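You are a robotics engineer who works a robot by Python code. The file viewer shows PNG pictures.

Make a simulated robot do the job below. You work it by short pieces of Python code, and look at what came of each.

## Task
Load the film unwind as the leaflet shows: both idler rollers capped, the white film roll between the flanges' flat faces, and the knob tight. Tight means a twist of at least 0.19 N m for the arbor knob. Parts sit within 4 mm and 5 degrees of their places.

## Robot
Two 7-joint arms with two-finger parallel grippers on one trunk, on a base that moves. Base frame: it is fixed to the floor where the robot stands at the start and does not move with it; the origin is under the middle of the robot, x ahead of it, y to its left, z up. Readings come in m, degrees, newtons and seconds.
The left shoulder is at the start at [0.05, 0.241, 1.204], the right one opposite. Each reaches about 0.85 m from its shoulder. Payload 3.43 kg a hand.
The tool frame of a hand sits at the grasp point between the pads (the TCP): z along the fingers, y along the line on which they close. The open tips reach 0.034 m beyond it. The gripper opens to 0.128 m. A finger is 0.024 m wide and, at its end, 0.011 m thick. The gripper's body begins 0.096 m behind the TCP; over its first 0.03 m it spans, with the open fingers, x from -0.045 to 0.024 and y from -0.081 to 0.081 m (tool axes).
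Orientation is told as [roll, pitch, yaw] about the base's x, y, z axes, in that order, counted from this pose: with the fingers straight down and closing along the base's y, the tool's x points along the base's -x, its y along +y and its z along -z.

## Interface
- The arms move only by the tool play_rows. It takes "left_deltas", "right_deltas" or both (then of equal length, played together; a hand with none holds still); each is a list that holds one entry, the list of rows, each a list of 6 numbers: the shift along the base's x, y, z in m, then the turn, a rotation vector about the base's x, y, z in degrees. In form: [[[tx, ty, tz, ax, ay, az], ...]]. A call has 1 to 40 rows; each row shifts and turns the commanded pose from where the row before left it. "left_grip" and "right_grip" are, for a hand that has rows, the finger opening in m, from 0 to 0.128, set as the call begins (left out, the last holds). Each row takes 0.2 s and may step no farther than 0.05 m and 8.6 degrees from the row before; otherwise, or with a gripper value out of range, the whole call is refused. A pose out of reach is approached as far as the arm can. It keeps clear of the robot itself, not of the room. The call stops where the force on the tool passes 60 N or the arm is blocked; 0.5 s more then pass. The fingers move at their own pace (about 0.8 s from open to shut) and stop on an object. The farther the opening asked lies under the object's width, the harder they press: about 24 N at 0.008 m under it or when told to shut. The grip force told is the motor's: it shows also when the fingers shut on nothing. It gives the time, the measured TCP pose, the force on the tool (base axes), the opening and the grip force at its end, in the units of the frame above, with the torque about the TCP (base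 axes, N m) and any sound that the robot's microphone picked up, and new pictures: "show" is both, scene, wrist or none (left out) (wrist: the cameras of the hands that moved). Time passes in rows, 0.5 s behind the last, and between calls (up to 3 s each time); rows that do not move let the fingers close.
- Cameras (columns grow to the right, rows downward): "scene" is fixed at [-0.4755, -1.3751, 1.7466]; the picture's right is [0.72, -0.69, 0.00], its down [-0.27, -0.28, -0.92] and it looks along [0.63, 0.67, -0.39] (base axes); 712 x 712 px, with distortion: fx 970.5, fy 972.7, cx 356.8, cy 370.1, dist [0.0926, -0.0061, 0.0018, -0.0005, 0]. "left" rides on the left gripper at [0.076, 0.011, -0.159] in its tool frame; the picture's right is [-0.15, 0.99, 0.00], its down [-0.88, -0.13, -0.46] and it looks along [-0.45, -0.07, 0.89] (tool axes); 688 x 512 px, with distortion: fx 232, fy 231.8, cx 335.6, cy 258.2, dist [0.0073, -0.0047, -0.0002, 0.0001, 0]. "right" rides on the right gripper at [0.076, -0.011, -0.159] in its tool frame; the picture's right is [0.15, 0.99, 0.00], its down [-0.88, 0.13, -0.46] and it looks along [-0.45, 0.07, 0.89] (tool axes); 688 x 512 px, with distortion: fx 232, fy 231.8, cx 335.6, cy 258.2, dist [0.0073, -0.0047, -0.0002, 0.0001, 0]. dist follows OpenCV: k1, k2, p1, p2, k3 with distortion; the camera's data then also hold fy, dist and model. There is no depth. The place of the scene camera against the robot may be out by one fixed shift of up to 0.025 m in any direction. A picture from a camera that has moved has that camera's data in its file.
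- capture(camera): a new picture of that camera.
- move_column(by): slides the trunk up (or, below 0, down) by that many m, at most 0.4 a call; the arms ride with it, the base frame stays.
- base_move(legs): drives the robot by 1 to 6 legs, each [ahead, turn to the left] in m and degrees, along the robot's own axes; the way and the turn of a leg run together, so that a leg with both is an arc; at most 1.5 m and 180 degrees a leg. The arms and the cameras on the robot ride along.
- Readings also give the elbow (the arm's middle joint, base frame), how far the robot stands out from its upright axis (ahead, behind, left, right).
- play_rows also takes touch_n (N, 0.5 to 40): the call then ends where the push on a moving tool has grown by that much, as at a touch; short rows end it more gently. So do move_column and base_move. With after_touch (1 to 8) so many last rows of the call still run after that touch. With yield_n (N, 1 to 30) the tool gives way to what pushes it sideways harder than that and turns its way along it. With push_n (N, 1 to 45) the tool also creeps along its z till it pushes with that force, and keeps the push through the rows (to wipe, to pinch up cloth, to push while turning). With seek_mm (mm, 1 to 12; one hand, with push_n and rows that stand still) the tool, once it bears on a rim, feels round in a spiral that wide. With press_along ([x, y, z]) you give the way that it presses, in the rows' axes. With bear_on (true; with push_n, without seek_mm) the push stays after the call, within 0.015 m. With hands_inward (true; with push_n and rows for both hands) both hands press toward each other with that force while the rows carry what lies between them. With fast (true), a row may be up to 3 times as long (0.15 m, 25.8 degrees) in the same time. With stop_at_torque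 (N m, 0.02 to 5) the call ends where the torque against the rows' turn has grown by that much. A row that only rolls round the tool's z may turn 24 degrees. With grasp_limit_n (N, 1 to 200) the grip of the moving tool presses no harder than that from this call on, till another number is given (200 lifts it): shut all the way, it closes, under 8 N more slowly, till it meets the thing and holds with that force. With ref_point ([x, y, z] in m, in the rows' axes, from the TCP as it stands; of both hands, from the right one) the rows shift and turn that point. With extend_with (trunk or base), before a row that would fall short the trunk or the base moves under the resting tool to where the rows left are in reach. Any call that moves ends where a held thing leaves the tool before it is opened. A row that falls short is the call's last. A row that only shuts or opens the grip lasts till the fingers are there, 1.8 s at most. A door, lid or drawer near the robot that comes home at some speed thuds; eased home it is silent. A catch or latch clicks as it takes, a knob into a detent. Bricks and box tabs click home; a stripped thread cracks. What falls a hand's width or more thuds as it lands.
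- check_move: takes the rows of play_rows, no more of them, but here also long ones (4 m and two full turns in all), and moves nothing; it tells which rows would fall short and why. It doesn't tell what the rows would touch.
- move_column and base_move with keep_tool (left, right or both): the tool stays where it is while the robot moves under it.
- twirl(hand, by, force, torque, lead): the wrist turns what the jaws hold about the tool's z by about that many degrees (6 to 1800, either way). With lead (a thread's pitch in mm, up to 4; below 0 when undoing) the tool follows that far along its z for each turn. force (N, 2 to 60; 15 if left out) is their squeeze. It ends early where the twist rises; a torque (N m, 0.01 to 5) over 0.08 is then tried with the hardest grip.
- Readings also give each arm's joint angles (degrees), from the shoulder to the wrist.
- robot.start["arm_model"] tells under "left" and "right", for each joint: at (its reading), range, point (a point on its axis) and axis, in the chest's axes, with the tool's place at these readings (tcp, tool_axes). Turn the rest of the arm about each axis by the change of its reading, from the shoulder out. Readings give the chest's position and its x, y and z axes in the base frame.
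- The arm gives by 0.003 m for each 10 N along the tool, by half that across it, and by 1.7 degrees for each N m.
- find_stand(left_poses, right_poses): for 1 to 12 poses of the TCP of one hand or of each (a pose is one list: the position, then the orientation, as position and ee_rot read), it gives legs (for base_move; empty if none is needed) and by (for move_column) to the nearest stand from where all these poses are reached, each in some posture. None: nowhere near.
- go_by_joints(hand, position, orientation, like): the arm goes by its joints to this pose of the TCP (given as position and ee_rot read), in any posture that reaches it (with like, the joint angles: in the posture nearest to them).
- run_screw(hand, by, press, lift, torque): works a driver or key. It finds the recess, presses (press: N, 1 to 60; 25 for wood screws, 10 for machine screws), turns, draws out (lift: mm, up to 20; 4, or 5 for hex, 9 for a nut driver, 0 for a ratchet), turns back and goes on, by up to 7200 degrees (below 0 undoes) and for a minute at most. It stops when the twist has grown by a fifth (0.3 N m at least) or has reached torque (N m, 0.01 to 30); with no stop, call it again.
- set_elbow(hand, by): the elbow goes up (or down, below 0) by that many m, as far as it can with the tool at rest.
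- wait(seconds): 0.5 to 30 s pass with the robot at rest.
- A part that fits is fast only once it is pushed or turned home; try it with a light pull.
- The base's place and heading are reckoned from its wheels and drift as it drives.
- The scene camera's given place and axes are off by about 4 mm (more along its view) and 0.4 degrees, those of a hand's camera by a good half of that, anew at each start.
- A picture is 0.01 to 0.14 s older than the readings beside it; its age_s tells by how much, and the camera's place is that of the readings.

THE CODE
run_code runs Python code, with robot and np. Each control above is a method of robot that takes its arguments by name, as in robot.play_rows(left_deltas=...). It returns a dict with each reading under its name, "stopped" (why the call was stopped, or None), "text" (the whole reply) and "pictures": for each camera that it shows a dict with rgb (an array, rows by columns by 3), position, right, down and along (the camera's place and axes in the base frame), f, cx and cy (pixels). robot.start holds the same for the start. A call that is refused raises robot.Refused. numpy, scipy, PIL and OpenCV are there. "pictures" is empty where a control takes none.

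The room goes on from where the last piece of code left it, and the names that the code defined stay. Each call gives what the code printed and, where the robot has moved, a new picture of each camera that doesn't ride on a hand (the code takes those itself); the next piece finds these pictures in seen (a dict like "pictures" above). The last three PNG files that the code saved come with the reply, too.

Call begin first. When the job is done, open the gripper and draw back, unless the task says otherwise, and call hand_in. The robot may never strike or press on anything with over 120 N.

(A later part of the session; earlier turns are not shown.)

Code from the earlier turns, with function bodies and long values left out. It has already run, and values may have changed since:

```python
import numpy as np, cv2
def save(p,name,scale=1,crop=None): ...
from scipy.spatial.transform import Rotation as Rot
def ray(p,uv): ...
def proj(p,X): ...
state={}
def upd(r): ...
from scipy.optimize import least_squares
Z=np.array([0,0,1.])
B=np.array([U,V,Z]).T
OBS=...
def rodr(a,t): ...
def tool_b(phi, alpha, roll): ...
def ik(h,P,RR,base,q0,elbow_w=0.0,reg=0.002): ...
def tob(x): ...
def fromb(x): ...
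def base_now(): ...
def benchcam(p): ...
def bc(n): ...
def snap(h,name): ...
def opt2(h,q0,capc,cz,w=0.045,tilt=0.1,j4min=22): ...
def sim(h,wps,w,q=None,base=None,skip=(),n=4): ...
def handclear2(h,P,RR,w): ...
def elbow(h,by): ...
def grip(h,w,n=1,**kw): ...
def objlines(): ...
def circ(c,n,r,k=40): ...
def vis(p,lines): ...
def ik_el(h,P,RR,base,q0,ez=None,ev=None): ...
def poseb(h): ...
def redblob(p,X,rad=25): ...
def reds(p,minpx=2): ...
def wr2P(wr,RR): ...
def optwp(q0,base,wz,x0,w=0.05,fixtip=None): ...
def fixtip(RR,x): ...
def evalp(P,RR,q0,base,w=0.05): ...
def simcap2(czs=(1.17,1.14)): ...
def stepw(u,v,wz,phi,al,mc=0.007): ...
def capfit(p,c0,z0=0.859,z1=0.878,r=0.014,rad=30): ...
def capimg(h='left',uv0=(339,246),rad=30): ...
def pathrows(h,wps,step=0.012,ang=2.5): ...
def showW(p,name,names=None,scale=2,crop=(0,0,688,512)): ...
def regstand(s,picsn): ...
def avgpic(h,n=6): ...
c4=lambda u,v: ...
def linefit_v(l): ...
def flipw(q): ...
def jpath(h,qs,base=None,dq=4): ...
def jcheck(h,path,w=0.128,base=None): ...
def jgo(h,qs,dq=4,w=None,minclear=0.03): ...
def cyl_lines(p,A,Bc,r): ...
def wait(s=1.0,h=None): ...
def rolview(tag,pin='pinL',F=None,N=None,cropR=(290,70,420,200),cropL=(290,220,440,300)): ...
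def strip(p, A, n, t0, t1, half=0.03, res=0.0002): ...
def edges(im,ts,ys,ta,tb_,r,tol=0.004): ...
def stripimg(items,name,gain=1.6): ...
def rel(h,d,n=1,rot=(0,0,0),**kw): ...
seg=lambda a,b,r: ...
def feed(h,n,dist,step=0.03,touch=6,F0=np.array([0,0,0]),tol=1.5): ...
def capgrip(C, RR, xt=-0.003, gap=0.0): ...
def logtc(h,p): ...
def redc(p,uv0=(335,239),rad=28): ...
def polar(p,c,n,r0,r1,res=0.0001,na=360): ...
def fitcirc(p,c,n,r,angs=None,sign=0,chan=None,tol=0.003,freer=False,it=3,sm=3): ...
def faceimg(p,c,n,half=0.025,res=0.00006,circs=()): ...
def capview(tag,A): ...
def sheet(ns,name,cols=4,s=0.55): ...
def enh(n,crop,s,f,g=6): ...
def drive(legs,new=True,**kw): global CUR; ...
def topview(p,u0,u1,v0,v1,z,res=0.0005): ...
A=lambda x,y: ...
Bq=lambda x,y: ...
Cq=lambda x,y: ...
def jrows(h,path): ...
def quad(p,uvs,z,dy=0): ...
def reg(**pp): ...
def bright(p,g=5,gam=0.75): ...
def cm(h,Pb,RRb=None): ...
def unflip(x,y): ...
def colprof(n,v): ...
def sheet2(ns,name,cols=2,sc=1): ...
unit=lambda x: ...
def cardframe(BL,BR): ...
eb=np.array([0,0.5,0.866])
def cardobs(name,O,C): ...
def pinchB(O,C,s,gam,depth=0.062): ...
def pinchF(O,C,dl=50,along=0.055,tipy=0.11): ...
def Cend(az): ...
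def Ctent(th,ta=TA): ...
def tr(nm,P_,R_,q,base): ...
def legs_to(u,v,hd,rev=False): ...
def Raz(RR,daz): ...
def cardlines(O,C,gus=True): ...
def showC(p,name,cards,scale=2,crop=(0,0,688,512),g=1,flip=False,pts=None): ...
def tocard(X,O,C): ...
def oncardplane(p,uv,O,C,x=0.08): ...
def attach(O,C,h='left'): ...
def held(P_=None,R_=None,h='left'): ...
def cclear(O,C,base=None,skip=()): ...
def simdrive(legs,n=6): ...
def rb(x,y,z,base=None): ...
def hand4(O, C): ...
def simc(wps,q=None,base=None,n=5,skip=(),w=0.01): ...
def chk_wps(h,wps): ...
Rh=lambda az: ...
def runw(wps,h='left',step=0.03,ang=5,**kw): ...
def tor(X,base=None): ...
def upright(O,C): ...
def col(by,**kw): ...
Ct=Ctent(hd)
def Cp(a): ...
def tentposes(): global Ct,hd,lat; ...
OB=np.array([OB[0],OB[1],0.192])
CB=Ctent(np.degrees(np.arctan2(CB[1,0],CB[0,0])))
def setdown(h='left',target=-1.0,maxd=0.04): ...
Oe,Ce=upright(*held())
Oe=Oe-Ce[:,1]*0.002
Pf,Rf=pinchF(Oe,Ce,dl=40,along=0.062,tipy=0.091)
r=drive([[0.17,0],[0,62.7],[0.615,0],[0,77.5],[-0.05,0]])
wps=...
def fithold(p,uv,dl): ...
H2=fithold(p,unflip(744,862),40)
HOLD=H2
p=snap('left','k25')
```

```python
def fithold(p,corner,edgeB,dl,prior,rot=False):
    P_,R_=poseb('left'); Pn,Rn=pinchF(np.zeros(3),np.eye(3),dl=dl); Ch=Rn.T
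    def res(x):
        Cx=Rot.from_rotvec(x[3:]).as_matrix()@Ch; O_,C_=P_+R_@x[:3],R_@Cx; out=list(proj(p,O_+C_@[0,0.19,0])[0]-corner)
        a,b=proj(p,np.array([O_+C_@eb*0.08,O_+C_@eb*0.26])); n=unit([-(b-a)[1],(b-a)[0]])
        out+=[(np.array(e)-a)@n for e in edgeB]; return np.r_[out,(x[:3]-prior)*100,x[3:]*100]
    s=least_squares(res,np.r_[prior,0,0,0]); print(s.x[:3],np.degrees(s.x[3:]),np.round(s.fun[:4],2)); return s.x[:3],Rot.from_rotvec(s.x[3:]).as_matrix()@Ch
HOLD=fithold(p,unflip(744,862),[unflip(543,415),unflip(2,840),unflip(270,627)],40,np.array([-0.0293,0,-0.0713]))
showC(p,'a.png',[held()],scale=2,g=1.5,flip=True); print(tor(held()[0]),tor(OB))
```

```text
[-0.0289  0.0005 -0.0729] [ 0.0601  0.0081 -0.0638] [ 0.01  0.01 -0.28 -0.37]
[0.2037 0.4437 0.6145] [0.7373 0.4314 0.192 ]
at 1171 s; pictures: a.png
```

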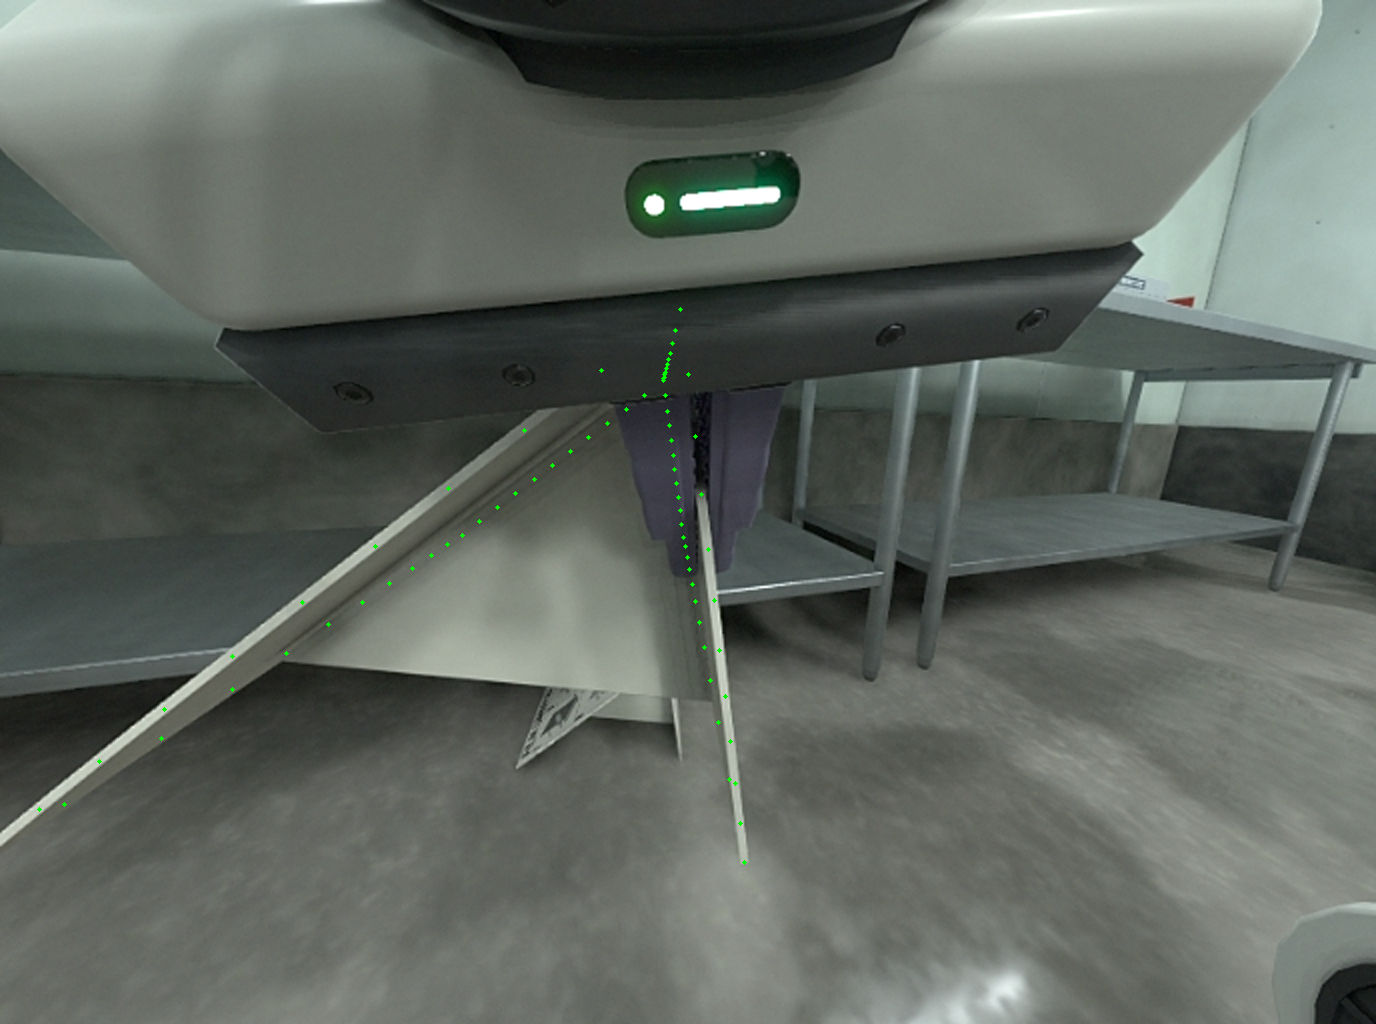

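```python
b=base_now(); RRo=tool_b(b[2]+35,62,180); dz=b[3]-0.83
qo,e,a=ik('right',wr2P(rb(0.08,-0.43,0.29+dz),RRo),RRo,b,np.array([-20,35,-22,50,20,40,40.])); print(e,np.round(qo))
r=jgo('right',[qo]); pr=snap('right','k26'); showC(pr,'a.png',[held(),(OB,CB)],scale=2,g=1.5,flip=True,pts=[[1.066,-0.265,0.01],[0.48,-0.752,0],[1.06,-0.74,0]])
```

```text
2.2445203456891094e-06 [-18.  34. -34.  48.   0.  47.  18.]
jplan 34 (0.276, 'floor', 'tip', array([-31.,  29., -16.,  69.,  11.,   3., -56.]))
   [ -4.  42. -72.  48.  41.  52.   2.] elb [-0.5178 -0.889   0.8021] [('floor', 0.367, 'tip'), ('cut', 0.417, 'elbow'), ('leg', 0.68, 'tip')]
at 1178 s; pictures: scene, a.png
```

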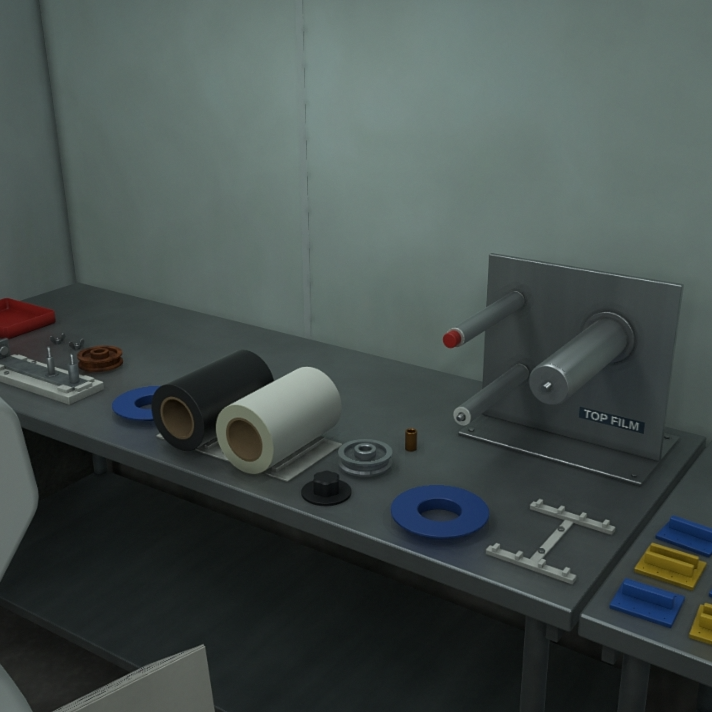

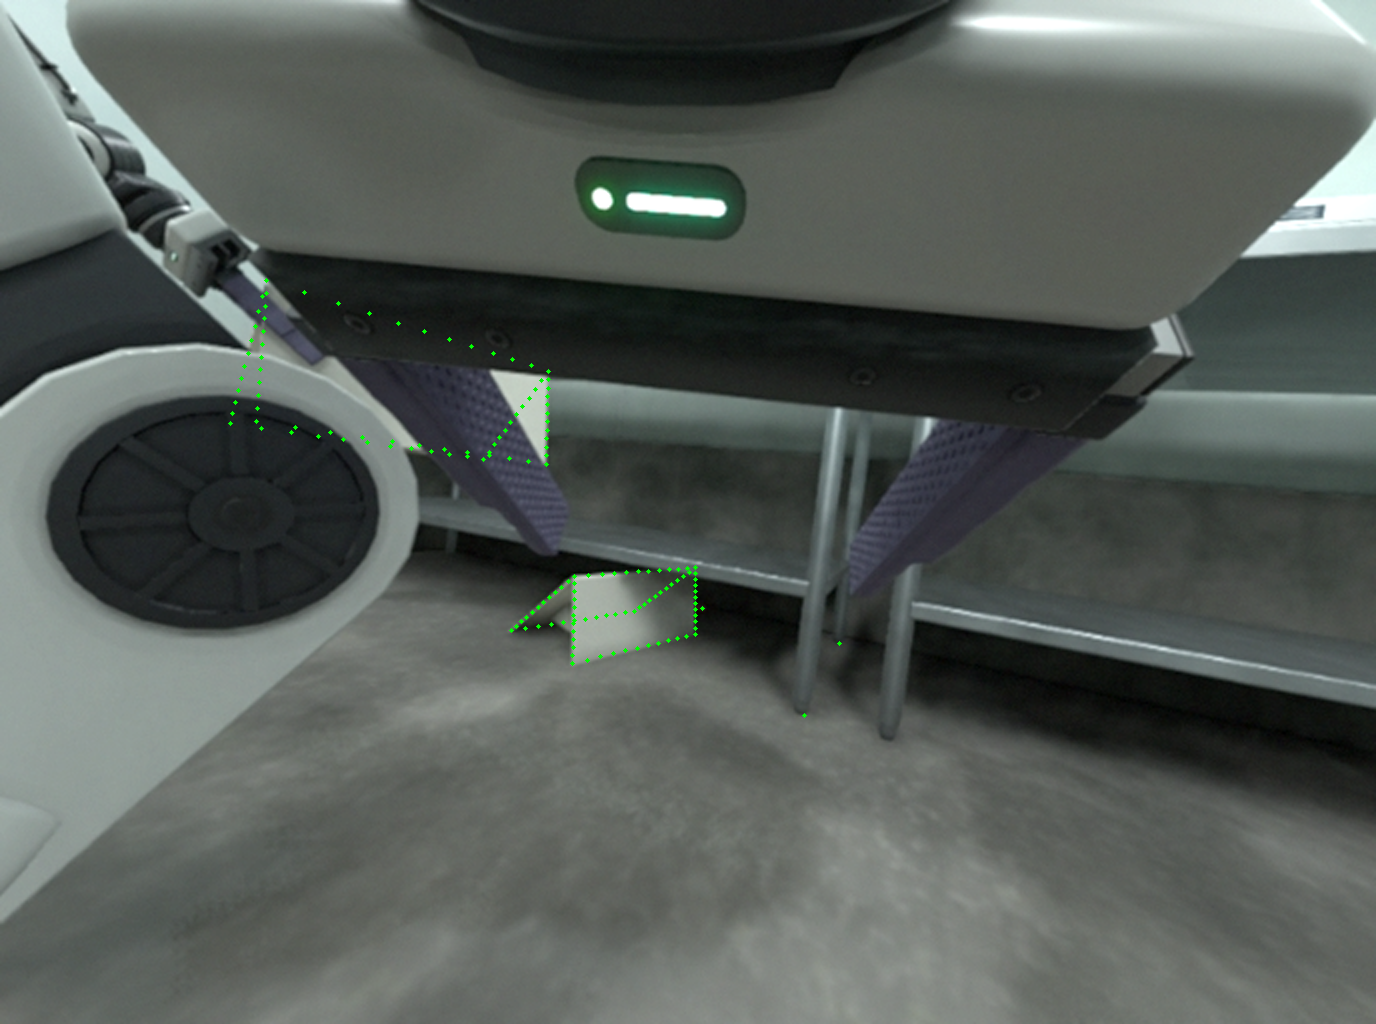

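```python
RRo=tool_b(base_now()[2]+27,62,180); runw([(wr2P(rb(0.08,-0.445,0.30+dz),RRo),RRo)],h='right')
thB=np.degrees(np.arctan2(CB[1,0],CB[0,0])); dB=CB[:,0]; nB=np.cross(Z,dB); print(thB)
def overB(s,dzz,lat_): return OB+dB*(s-0.42)+nB*lat_+[0,0,dzz]
O_=rb(0.23,0.435,0.0); s0=(O_-OB)@dB+0.42; print(s0)
runw([hand4(overB(s0,0.045+0.21,-0.016),CB)]); col(-0.21); print(held()[0])
r=drive([[float(0.035-((held()[0]-OB)@dB+0.42)),0]],touch_n=3); O_,C_=held(); print('far end',(O_+C_[:,0]*0.42-OB)@np.array([dB,nB,Z]).T)
pr=snap('right','k27'); showC(pr,'a.png',[held(),(OB,CB)],scale=4,crop=(250,130,520,300),g=1.5,flip=True,pts=[[1.066,-0.265,0.01]])
```

```text
[ -6.  43. -68.  48.  45.  52.   3.] elb [-0.5243 -0.8933  0.8072] [('floor', 0.373, 'tip'), ('cut', 0.411, 'elbow')]
-14.887918227288921
-0.08781317193426469
   [-27.  28. -10.  60.  -1.  21.  37.] elb [-0.3945 -0.0746  0.7901] [('floor', 0.346, 'tip'), ('filmB', 0.469, 'tip')]
col [ -0.4408  -0.4602 -15.0645   0.8336]  
[-0.1106 -0.1208  0.2364]
stand 40 [ -0.3265  -0.4904 -15.0702   0.8329] None  [0.333, 0.28, 0.483, 0.51]
far end [ 0.0298 -0.0171  0.0438]
at 1187 s; pictures: scene, a.png
```

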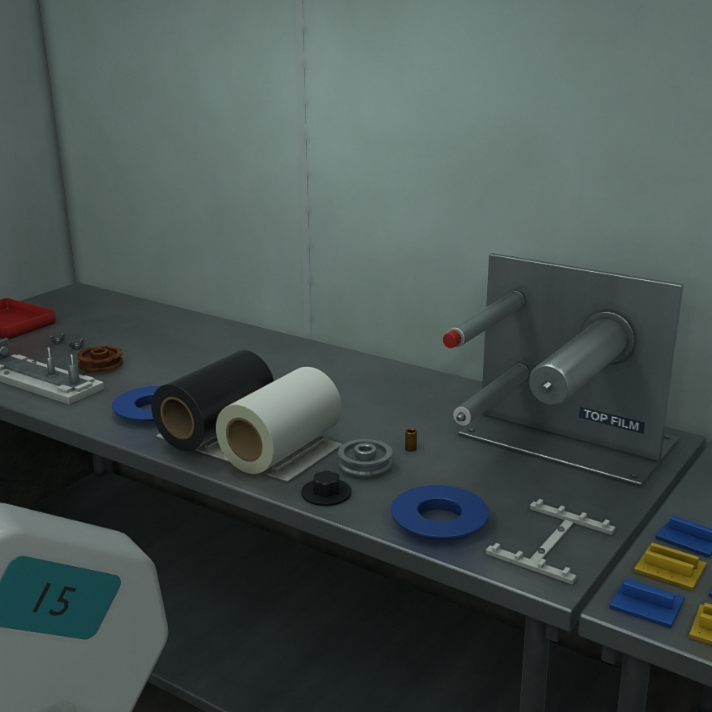

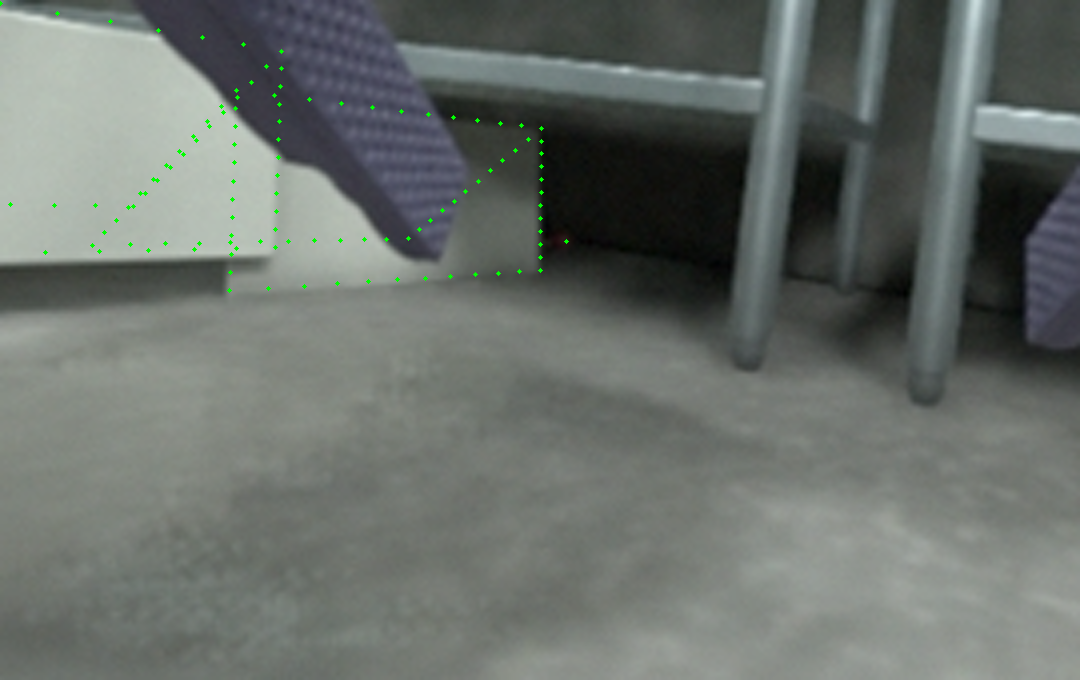

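```python
def pitchhold(deg):
    global HOLD
    P_,R_=poseb('left'); O_,C_=held(); Rr_=rodr(np.cross(Z,unit([C_[0,0],C_[1,0],0])),np.radians(deg)); HOLD=attach(P_+Rr_@(O_-P_),Rr_@C_)
pitchhold(1.3)
runw([hand4(overB(0.035,0.018,-0.007),CB)],step=0.005,ang=1); r=wait(0.5,'left')
r=rel('left',dB*0.04,10,touch_n=3); r=wait(0.5,'left')
O_,C_=held(); print('far end',(O_+C_[:,0]*0.42-OB)@np.array([dB,nB,Z]).T,tor(O_))
def obs_r(tag,cards,crop=(250,130,520,300),file='a.png',scale=4):
    pr=snap('right',tag); showC(pr,file,cards,scale=scale,crop=crop,g=2,flip=True); return pr
pr=obs_r('k28',[held(),(OB,CB)])
```

```text
[-18.  27. -15.  45.   2.  30.  35.] elb [-0.2474 -0.1215  0.5622] [('floor', 0.108, 'tip'), ('filmF', 0.313, 'tip')]
left P [ 0.0437 -0.1627  0.1413] F [ 0.12 -0.06 -2.71] T [-0.099  0.459 -0.01 ] w 0.003 gf 23.8 
left P [ 0.0818 -0.1717  0.1416] F [-0.2 -0.1 -3.1] T [-0.08  0.53  0.02] w 0.003  
left P [ 0.0843 -0.1725  0.1411] F [-0.19 -0.33 -2.98] T [-0.064  0.483  0.01 ] w 0.003 gf 23.7 
far end [ 0.0767 -0.0046  0.0185] [0.2767 0.4245 0.2091]
at 1193 s; pictures: scene, a.png
```

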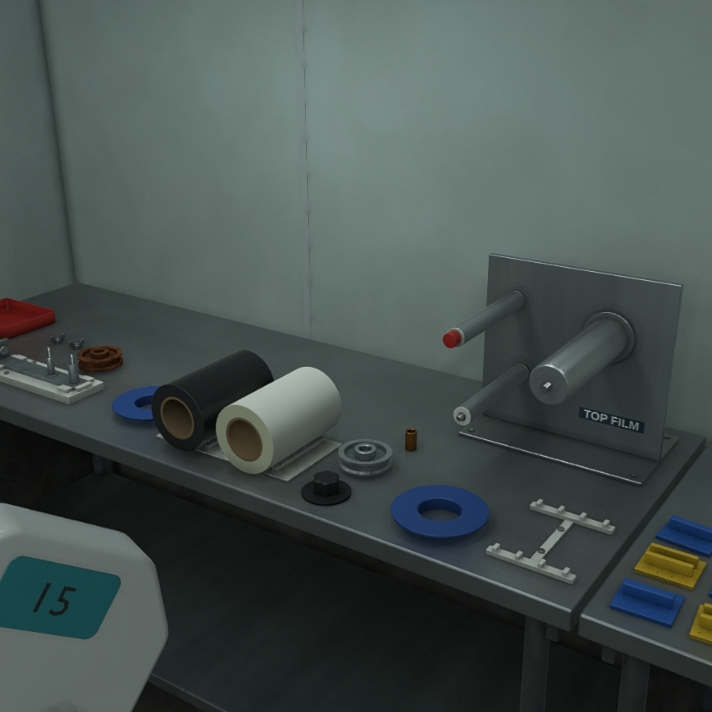

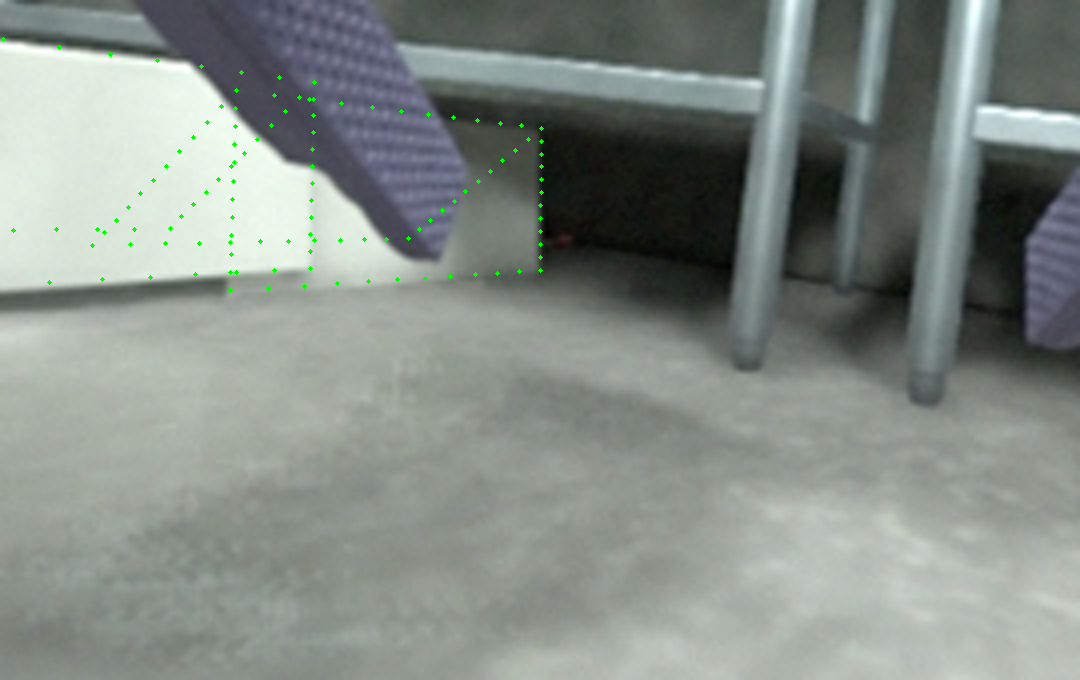

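```python
runw([hand4(overB(0.077,0.011,-0.004),CB)],step=0.003,ang=1); r=wait(0.5,'left')
for k in ('filmB','filmF'): OBS.pop(k,None)
OV=0.08
def Bpose():
    O_,C_=held(); th=np.degrees(np.arctan2(C_[1,0],C_[0,0])); Cb=Ctent(th); o=O_+Cb[:,0]*(0.42-OV)+np.cross(Z,Cb[:,0])*0.003; o[2]=0.192; return o,Cb
def Fpt(): o,c=Bpose(); return o+c@(np.array([0.42,0,0])+0.3*eb)
r=drive([[0.13,0]],touch_n=7); r=wait(0.5,'left'); print('F',Fpt()); pr=obs_r('k29',[held(),Bpose()],crop=(220,130,520,300))
```

```text
[-10.  26. -19.  37.   0.  30.  38.] elb [-0.2107 -0.1356  0.5531] [('floor', 0.102, 'tip'), ('filmF', 0.272, 'tip')]
left P [ 0.083  -0.1728  0.1353] F [-0.33  0.07 -2.98] T [-0.077  0.516  0.02 ] w 0.003 gf 24.3 
stand 41 [ -0.2049  -0.5229 -15.0817   0.8329] None  [0.347, 0.28, 0.496, 0.51]
left P [ 0.2066 -0.2052  0.1333] F [-0.2   0.55 -2.55] T [-0.066  0.524  0.01 ] w 0.003 gf 23.9 
F [ 0.9689 -0.1563  0.0042]
at 1198 s; pictures: scene, a.png
```

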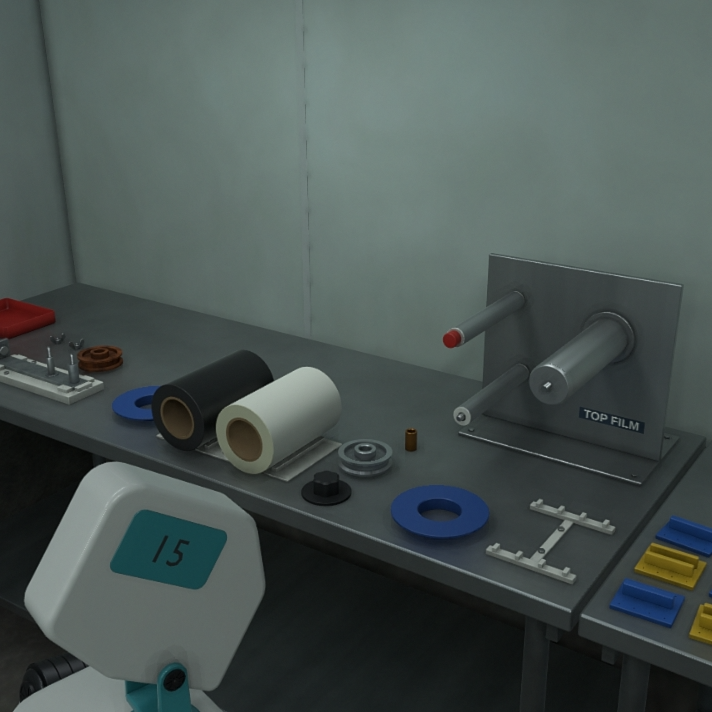

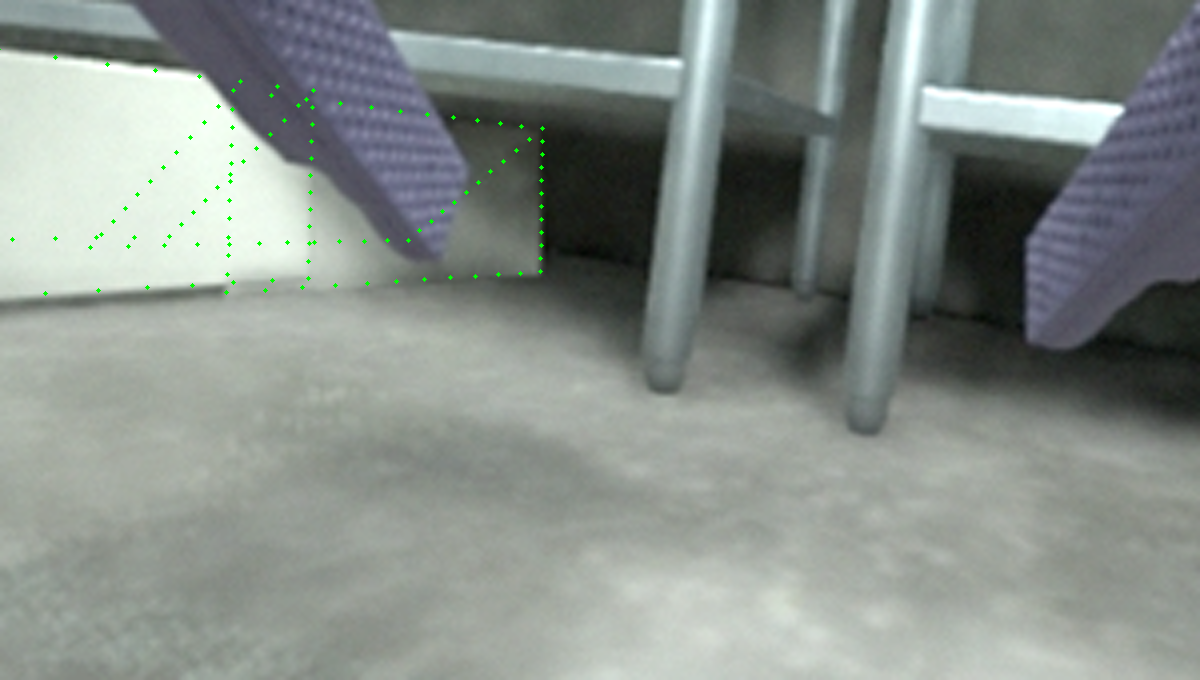

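```python
r=drive([[0.16,0]],touch_n=7); r=wait(0.5,'left'); print('F',Fpt())
if not r.get('stopped'):
    r=rel('left',dB*0.008,4); r=rel('left',dB*0.04,16,touch_n=5); r=wait(0.5,'left'); print('F',Fpt(),tor(held()[0]),state['left_joint angles'])
pr=obs_r('k30',[held(),Bpose()],crop=(220,130,520,300))
```

```text
stand 42 [ -0.0483  -0.5656 -15.0759   0.8346] None  [0.347, 0.28, 0.496, 0.51]
left P [ 0.3612 -0.2465  0.1332] F [-0.91  0.41 -2.9 ] T [-0.06   0.502  0.04 ] w 0.003 gf 23.9 
F [ 1.1236 -0.1967  0.0042]
left P [ 0.3655 -0.2485  0.1314] F [-5.3 -0.2 -1. ] T [-0.11  0.62  0.09] w 0.003  
left p [0.4198, -0.1388, 0.132] rot [-13.3, -50.2, 6.7] F [-0.9, -1.0, -2.6] T [-0.21, 0.55, 0.05] w 0.003 gf 24.1 J [-8.7, 25.7, -19.0, 35.2, -0.1, 30.6, 37.9]
STOPPED stopped in row 3 (left hand): the force on the tool changed by as much as was asked; the commanded pose now lies on the row's line, as far along as the tool got
  | left joints allow a turn about the tool's z of: [230.0, -150.0] | stops so far: 2 | stopped in row 3 (left hand): the force on the tool changed by as much as was asked; the commanded pose now lies on the row's line, as far along as the tool got
left P [ 0.366  -0.2487  0.132 ] F [-1.1 -0.8 -2.6] T [-0.09  0.58  0.05] w 0.003  stopped in row 3 (left hand): the force on the tool changed by as much as was asked; the commanded pose now lies on the row's line, as far along as the tool got
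left P [ 0.3658 -0.2483  0.1333] F [-0.42  0.27 -2.52] T [-0.07   0.504  0.05 ] w 0.003 gf 24.2 
F [ 1.1283 -0.1979  0.0042] [0.2804 0.4246 0.2016] [-9.1, 25.9, -18.8, 35.9, -0.1, 30.4, 37.7]
at 1205 s; pictures: scene, a.png
```

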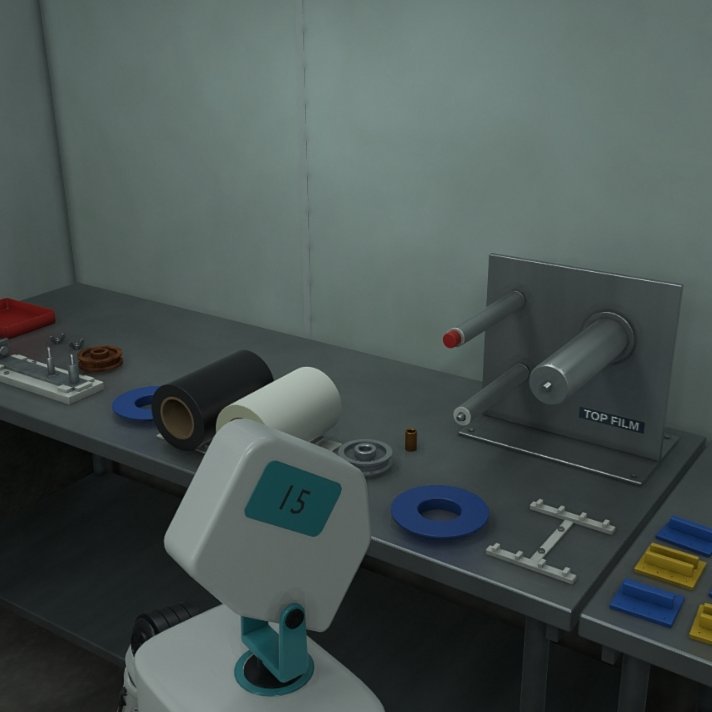

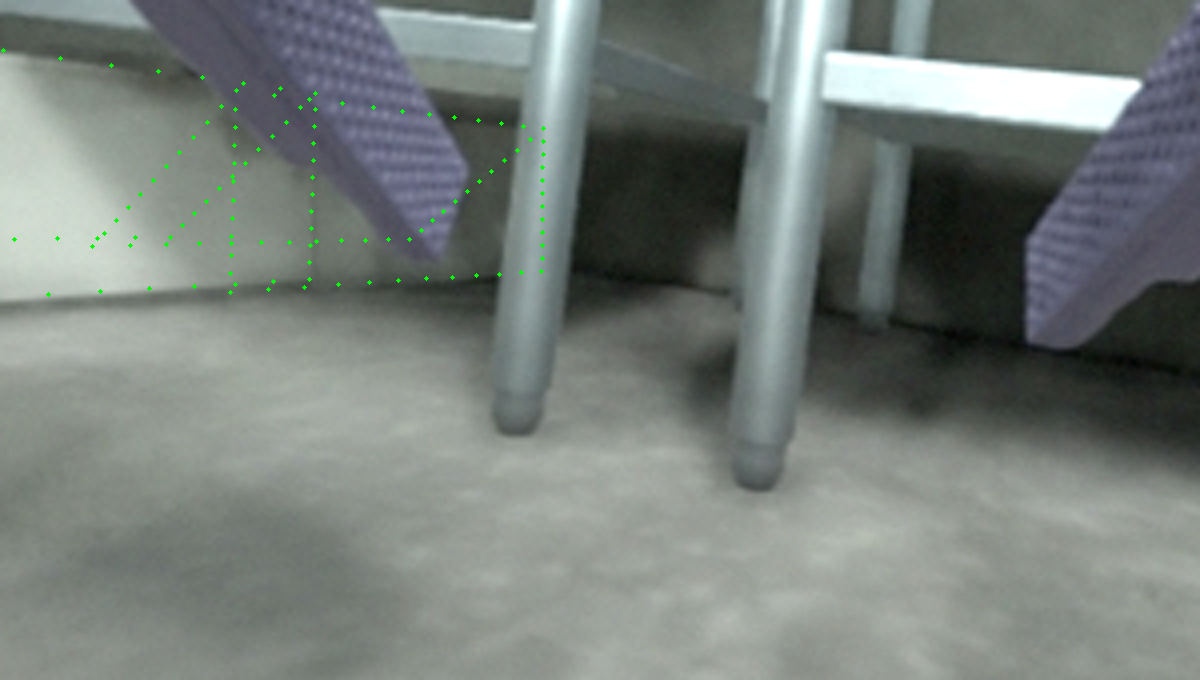

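```python
r=rel('left',-dB*0.002,1)
def Tpitch(r):
    O_,C_=held(); n_=np.cross(Z,unit([C_[0,0],C_[1,0],0])); return float((B.T@np.array(r['left_ft_torque']))@n_)
for i in range(6):
    r=rel('left',[0,0,0],2,rot=nB*0.6); r=robot.wait(seconds=0.5); upd(r); print('  Tp',round(Tpitch(r),2),'F',np.round(B.T@np.array(r['left_mean force']),2))
    if Tpitch(r)<-0.02: break
```

```text
left P [ 0.3633 -0.2478  0.1335] F [ 0.4  0.3 -3. ] T [-0.07  0.5  -0.02] w 0.003  
left P [ 0.3637 -0.2484  0.1338] F [ 0.6 -0.4 -3. ] T [-0.08  0.5   0.  ] w 0.003  
  Tp 0.49 F [ 0.19 -0.11 -2.87]
left P [ 0.3642 -0.2481  0.1334] F [-0.6 -0.2 -2.6] T [-0.14  0.5  -0.1 ] w 0.003  
  Tp 0.39 F [-0.27 -0.54 -2.61]
left P [ 0.3641 -0.2486  0.1327] F [ 0.4 -0.1 -0.4] T [-0.26 -0.21  0.09] w 0.003  
  Tp -0.24 F [-0.51  0.06 -1.16]
at 1211 s; pictures: scene
```

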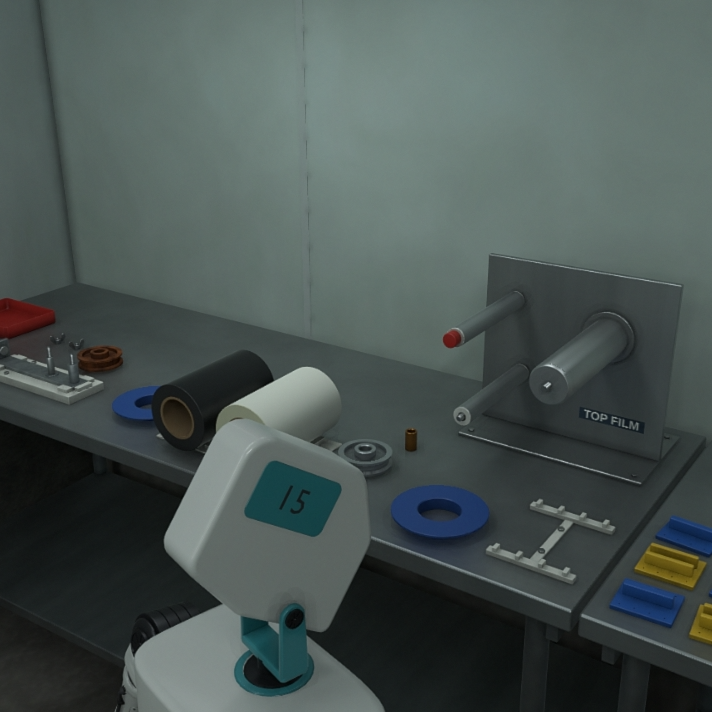

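```python
r=drive([[-0.58*np.radians(4),-4]],touch_n=15); print(np.round(B.T@np.array(r['left_wrist_force']),2),np.round(B.T@np.array(r['left_ft_torque']),2)); r=wait(0.5,'left'); print('F',Fpt())
pr=obs_r('k31',[held(),Bpose()],crop=(220,130,520,300)); p=snap('left','k31l'); showC(p,'b.png',[held()],scale=2,g=1.5,flip=True)
```

```text
stand 43 [ -0.0865  -0.5551 -19.0362   0.833 ] None  [0.348, 0.28, 0.494, 0.51]
[ 0.27  1.78 -0.8 ] [-0.26 -0.21  0.59]
left P [ 0.3468 -0.2649  0.1333] F [-0.02  0.85 -1.49] T [-0.244  0.254  0.2  ] w 0.0032 gf 24.3 
F [ 1.112  -0.2524  0.0042]
at 1213 s; pictures: scene, a.png, b.png
```

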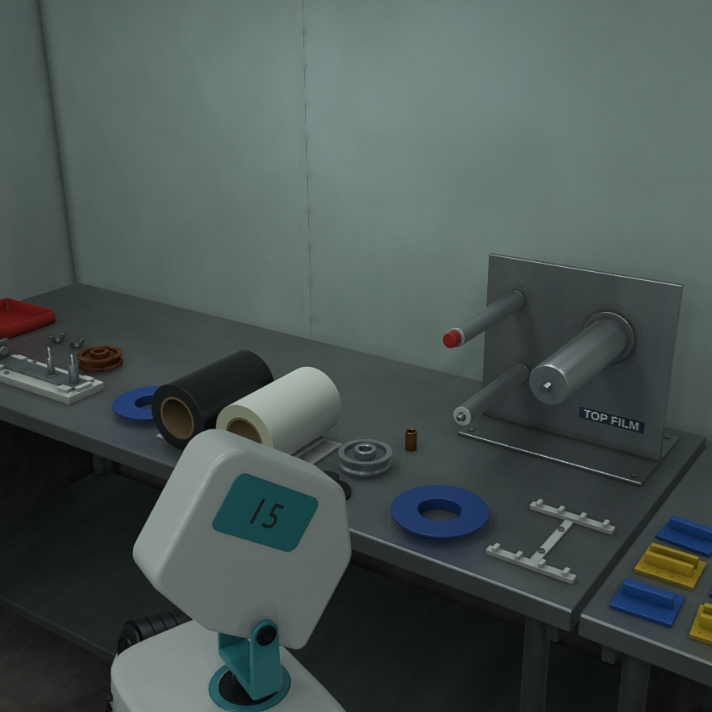

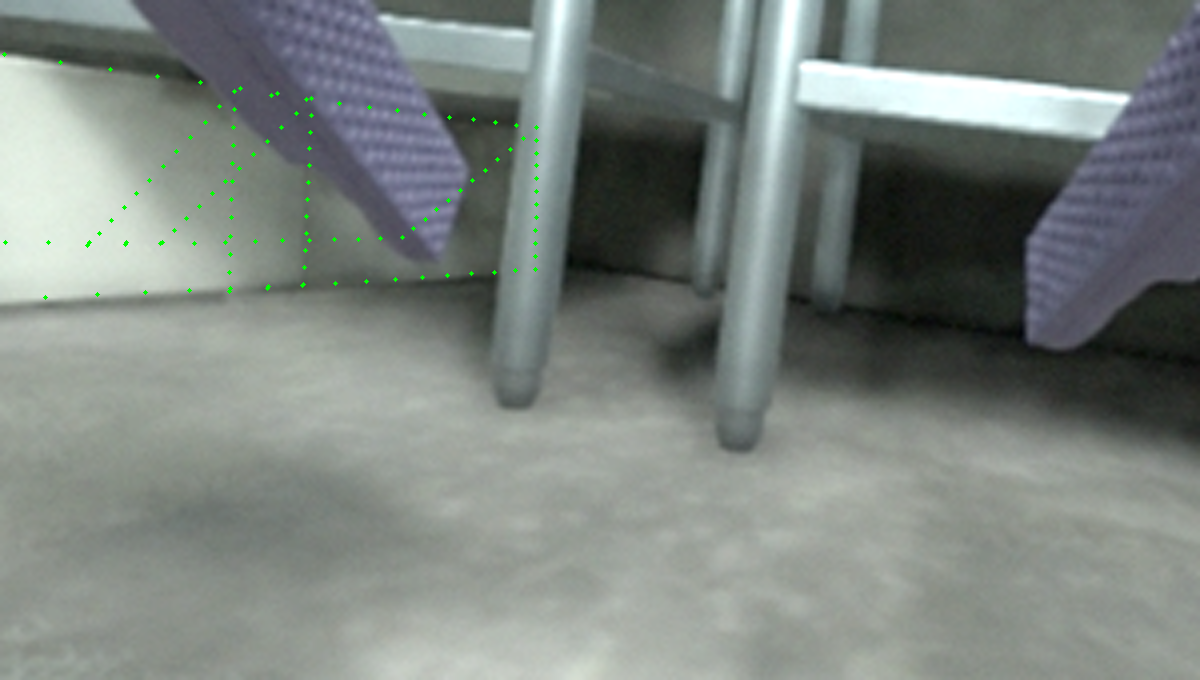

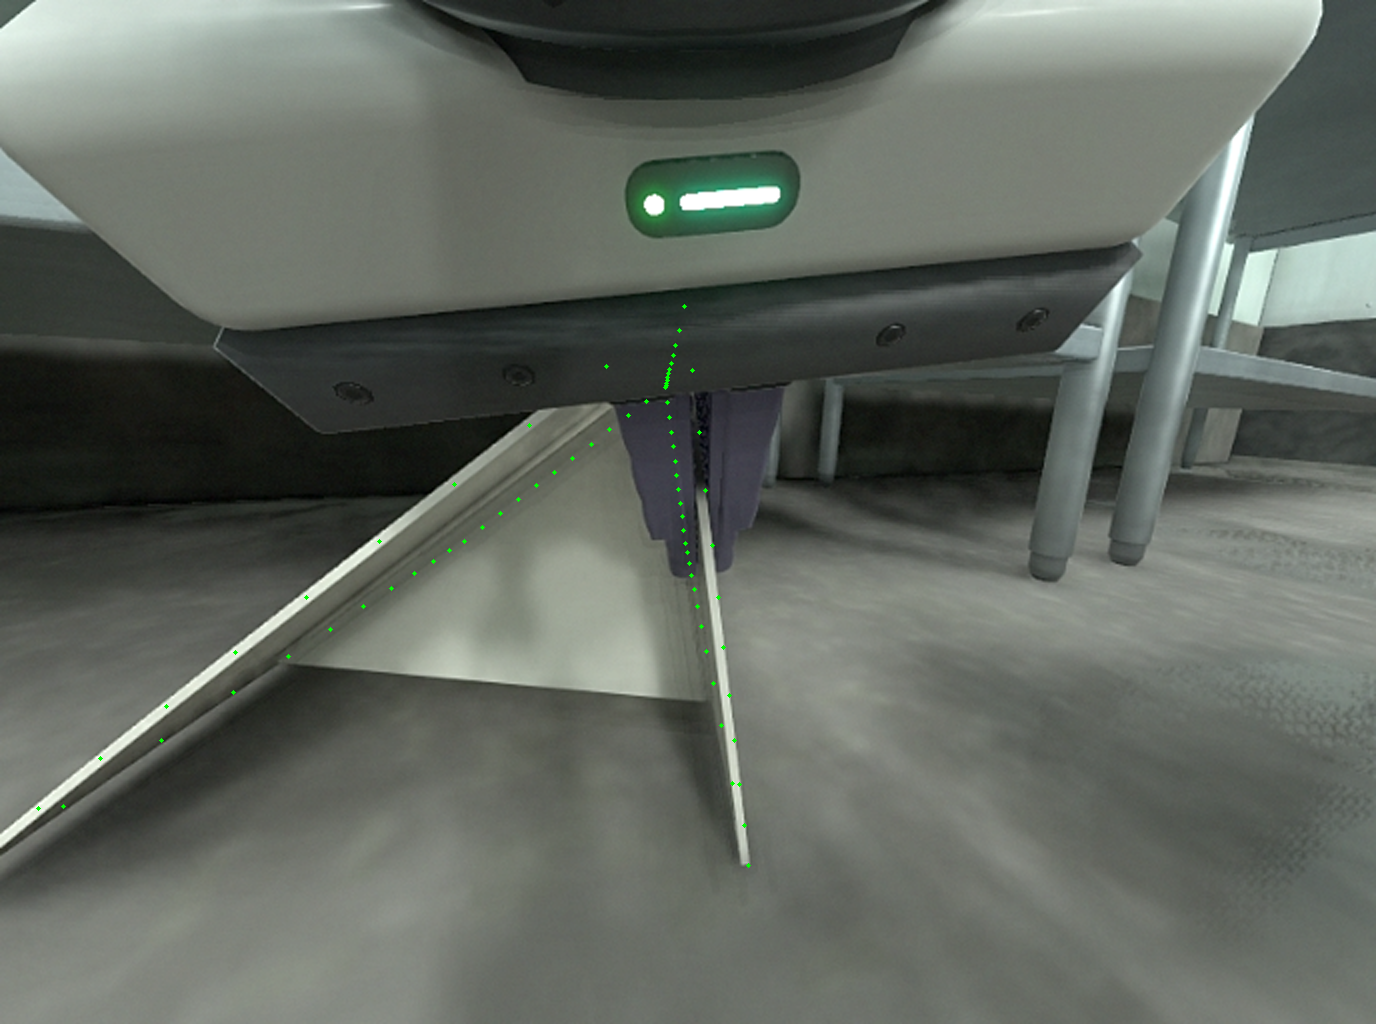

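```python
RRo=tool_b(base_now()[2]+50,62,180); wp=[(wr2P(rb(0.16,-0.40,0.30),RRo),RRo)]; chk_wps('right',wp); print(np.round(tor(wp[0][0]),3))
RRo=tool_b(base_now()[2]+40,62,180); wp2=[(wr2P(rb(0.15,-0.42,0.30),RRo),RRo)]; chk_wps('right',wp2); print(np.round(tor(wp2[0][0]),3))
runw(wp2,h='right'); pr=obs_r('k32',[held(),Bpose()],crop=(240,130,520,300)); save(np.ascontiguousarray(bright(pr,2,0.8)[::-1,::-1]),'b.png',2)
```

```text
every row is in reach
[ 0.294 -0.24   0.189]
every row is in reach
[ 0.31  -0.286  0.189]
   [  4.  42. -76.  49.  37.  47.   6.] elb [-0.1584 -0.9886  0.59  ] [('floor', 0.162, 'tip'), ('leg', 0.291, 'tip')]
at 1214 s; pictures: scene, a.png, b.png
```

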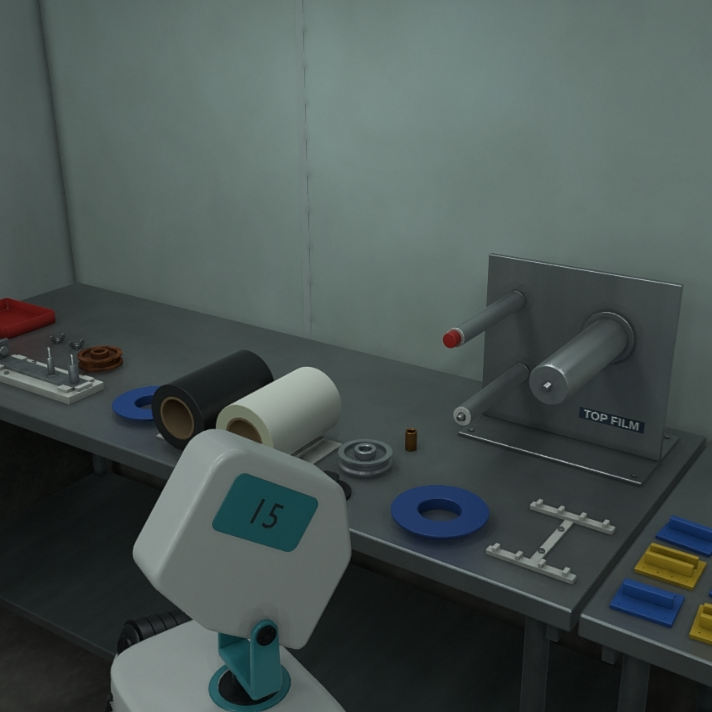

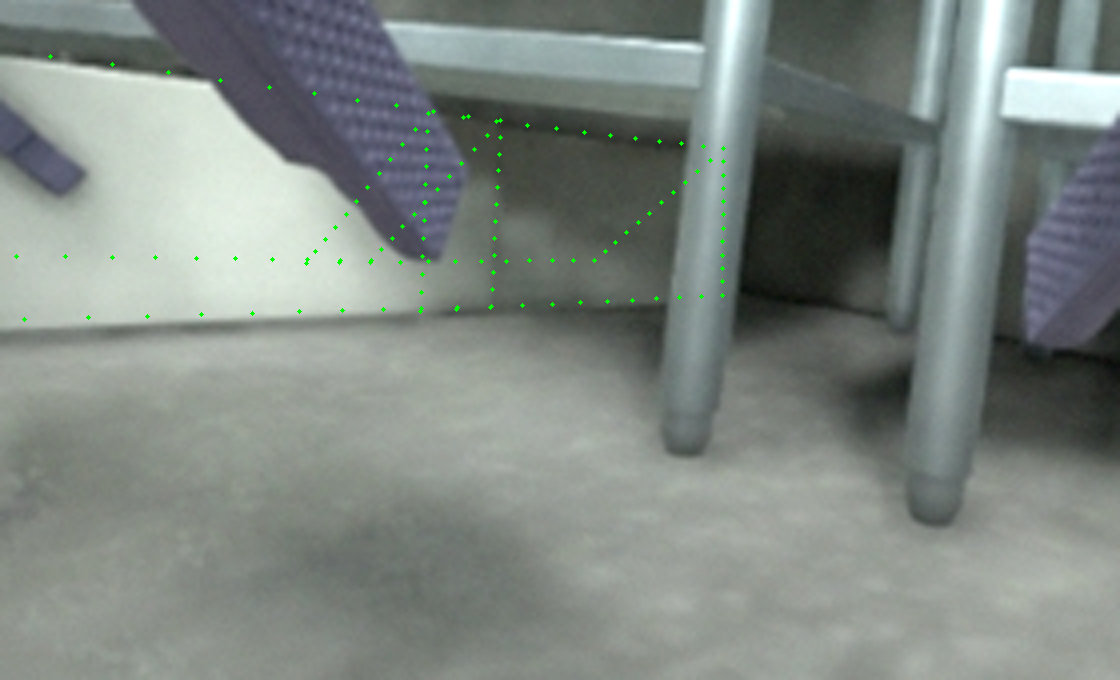

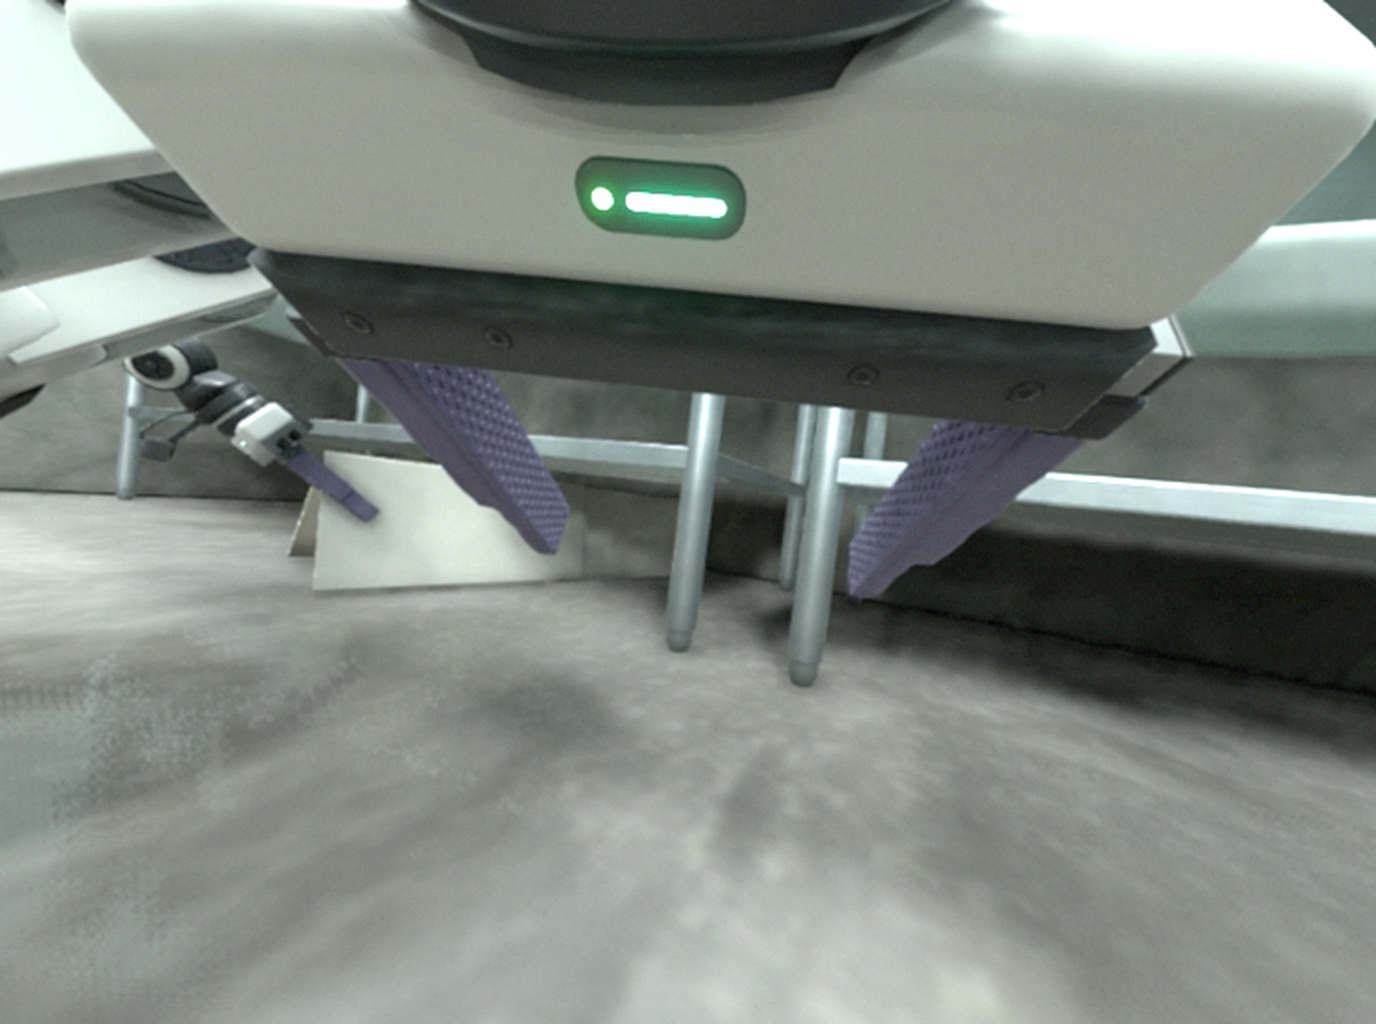

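```python
r=wait(0.5,'left'); print(Tpitch(r))
if Tpitch(r)>-0.05: r=rel('left',[0,0,0],2,rot=np.cross(Z,held()[1][:,0])*0.5)
r=drive([[-0.63*np.radians(6),-6]],touch_n=15); print(np.round(B.T@np.array(r['left_wrist_force']),2),np.round(B.T@np.array(r['left_ft_torque']),2)); r=wait(0.5,'left'); print('F',Fpt())
pr=obs_r('k33',[held(),Bpose()],crop=(240,130,520,300))
```

```text
left P [ 0.3469 -0.2648  0.1333] F [ 0.07  0.53 -1.92] T [-0.255  0.298  0.17 ] w 0.0032 gf 24.3 
0.20492614768723227
left P [ 0.3472 -0.2649  0.1336] F [-0.3  0.1 -1.6] T [-0.32  0.11  0.27] w 0.0032  
stand 44 [ -0.1483  -0.5298 -24.7802   0.8339] None  [0.383, 0.28, 0.492, 0.498]
[-0.07  1.65 -0.6 ] [-0.2  -0.23  0.76]
left P [ 0.3111 -0.2827  0.1335] F [ 0.06  1.66 -1.75] T [-0.175  0.189  0.43 ] w 0.003 gf 24.5 
F [ 1.074  -0.3341  0.0042]
at 1217 s; pictures: scene, a.png
```

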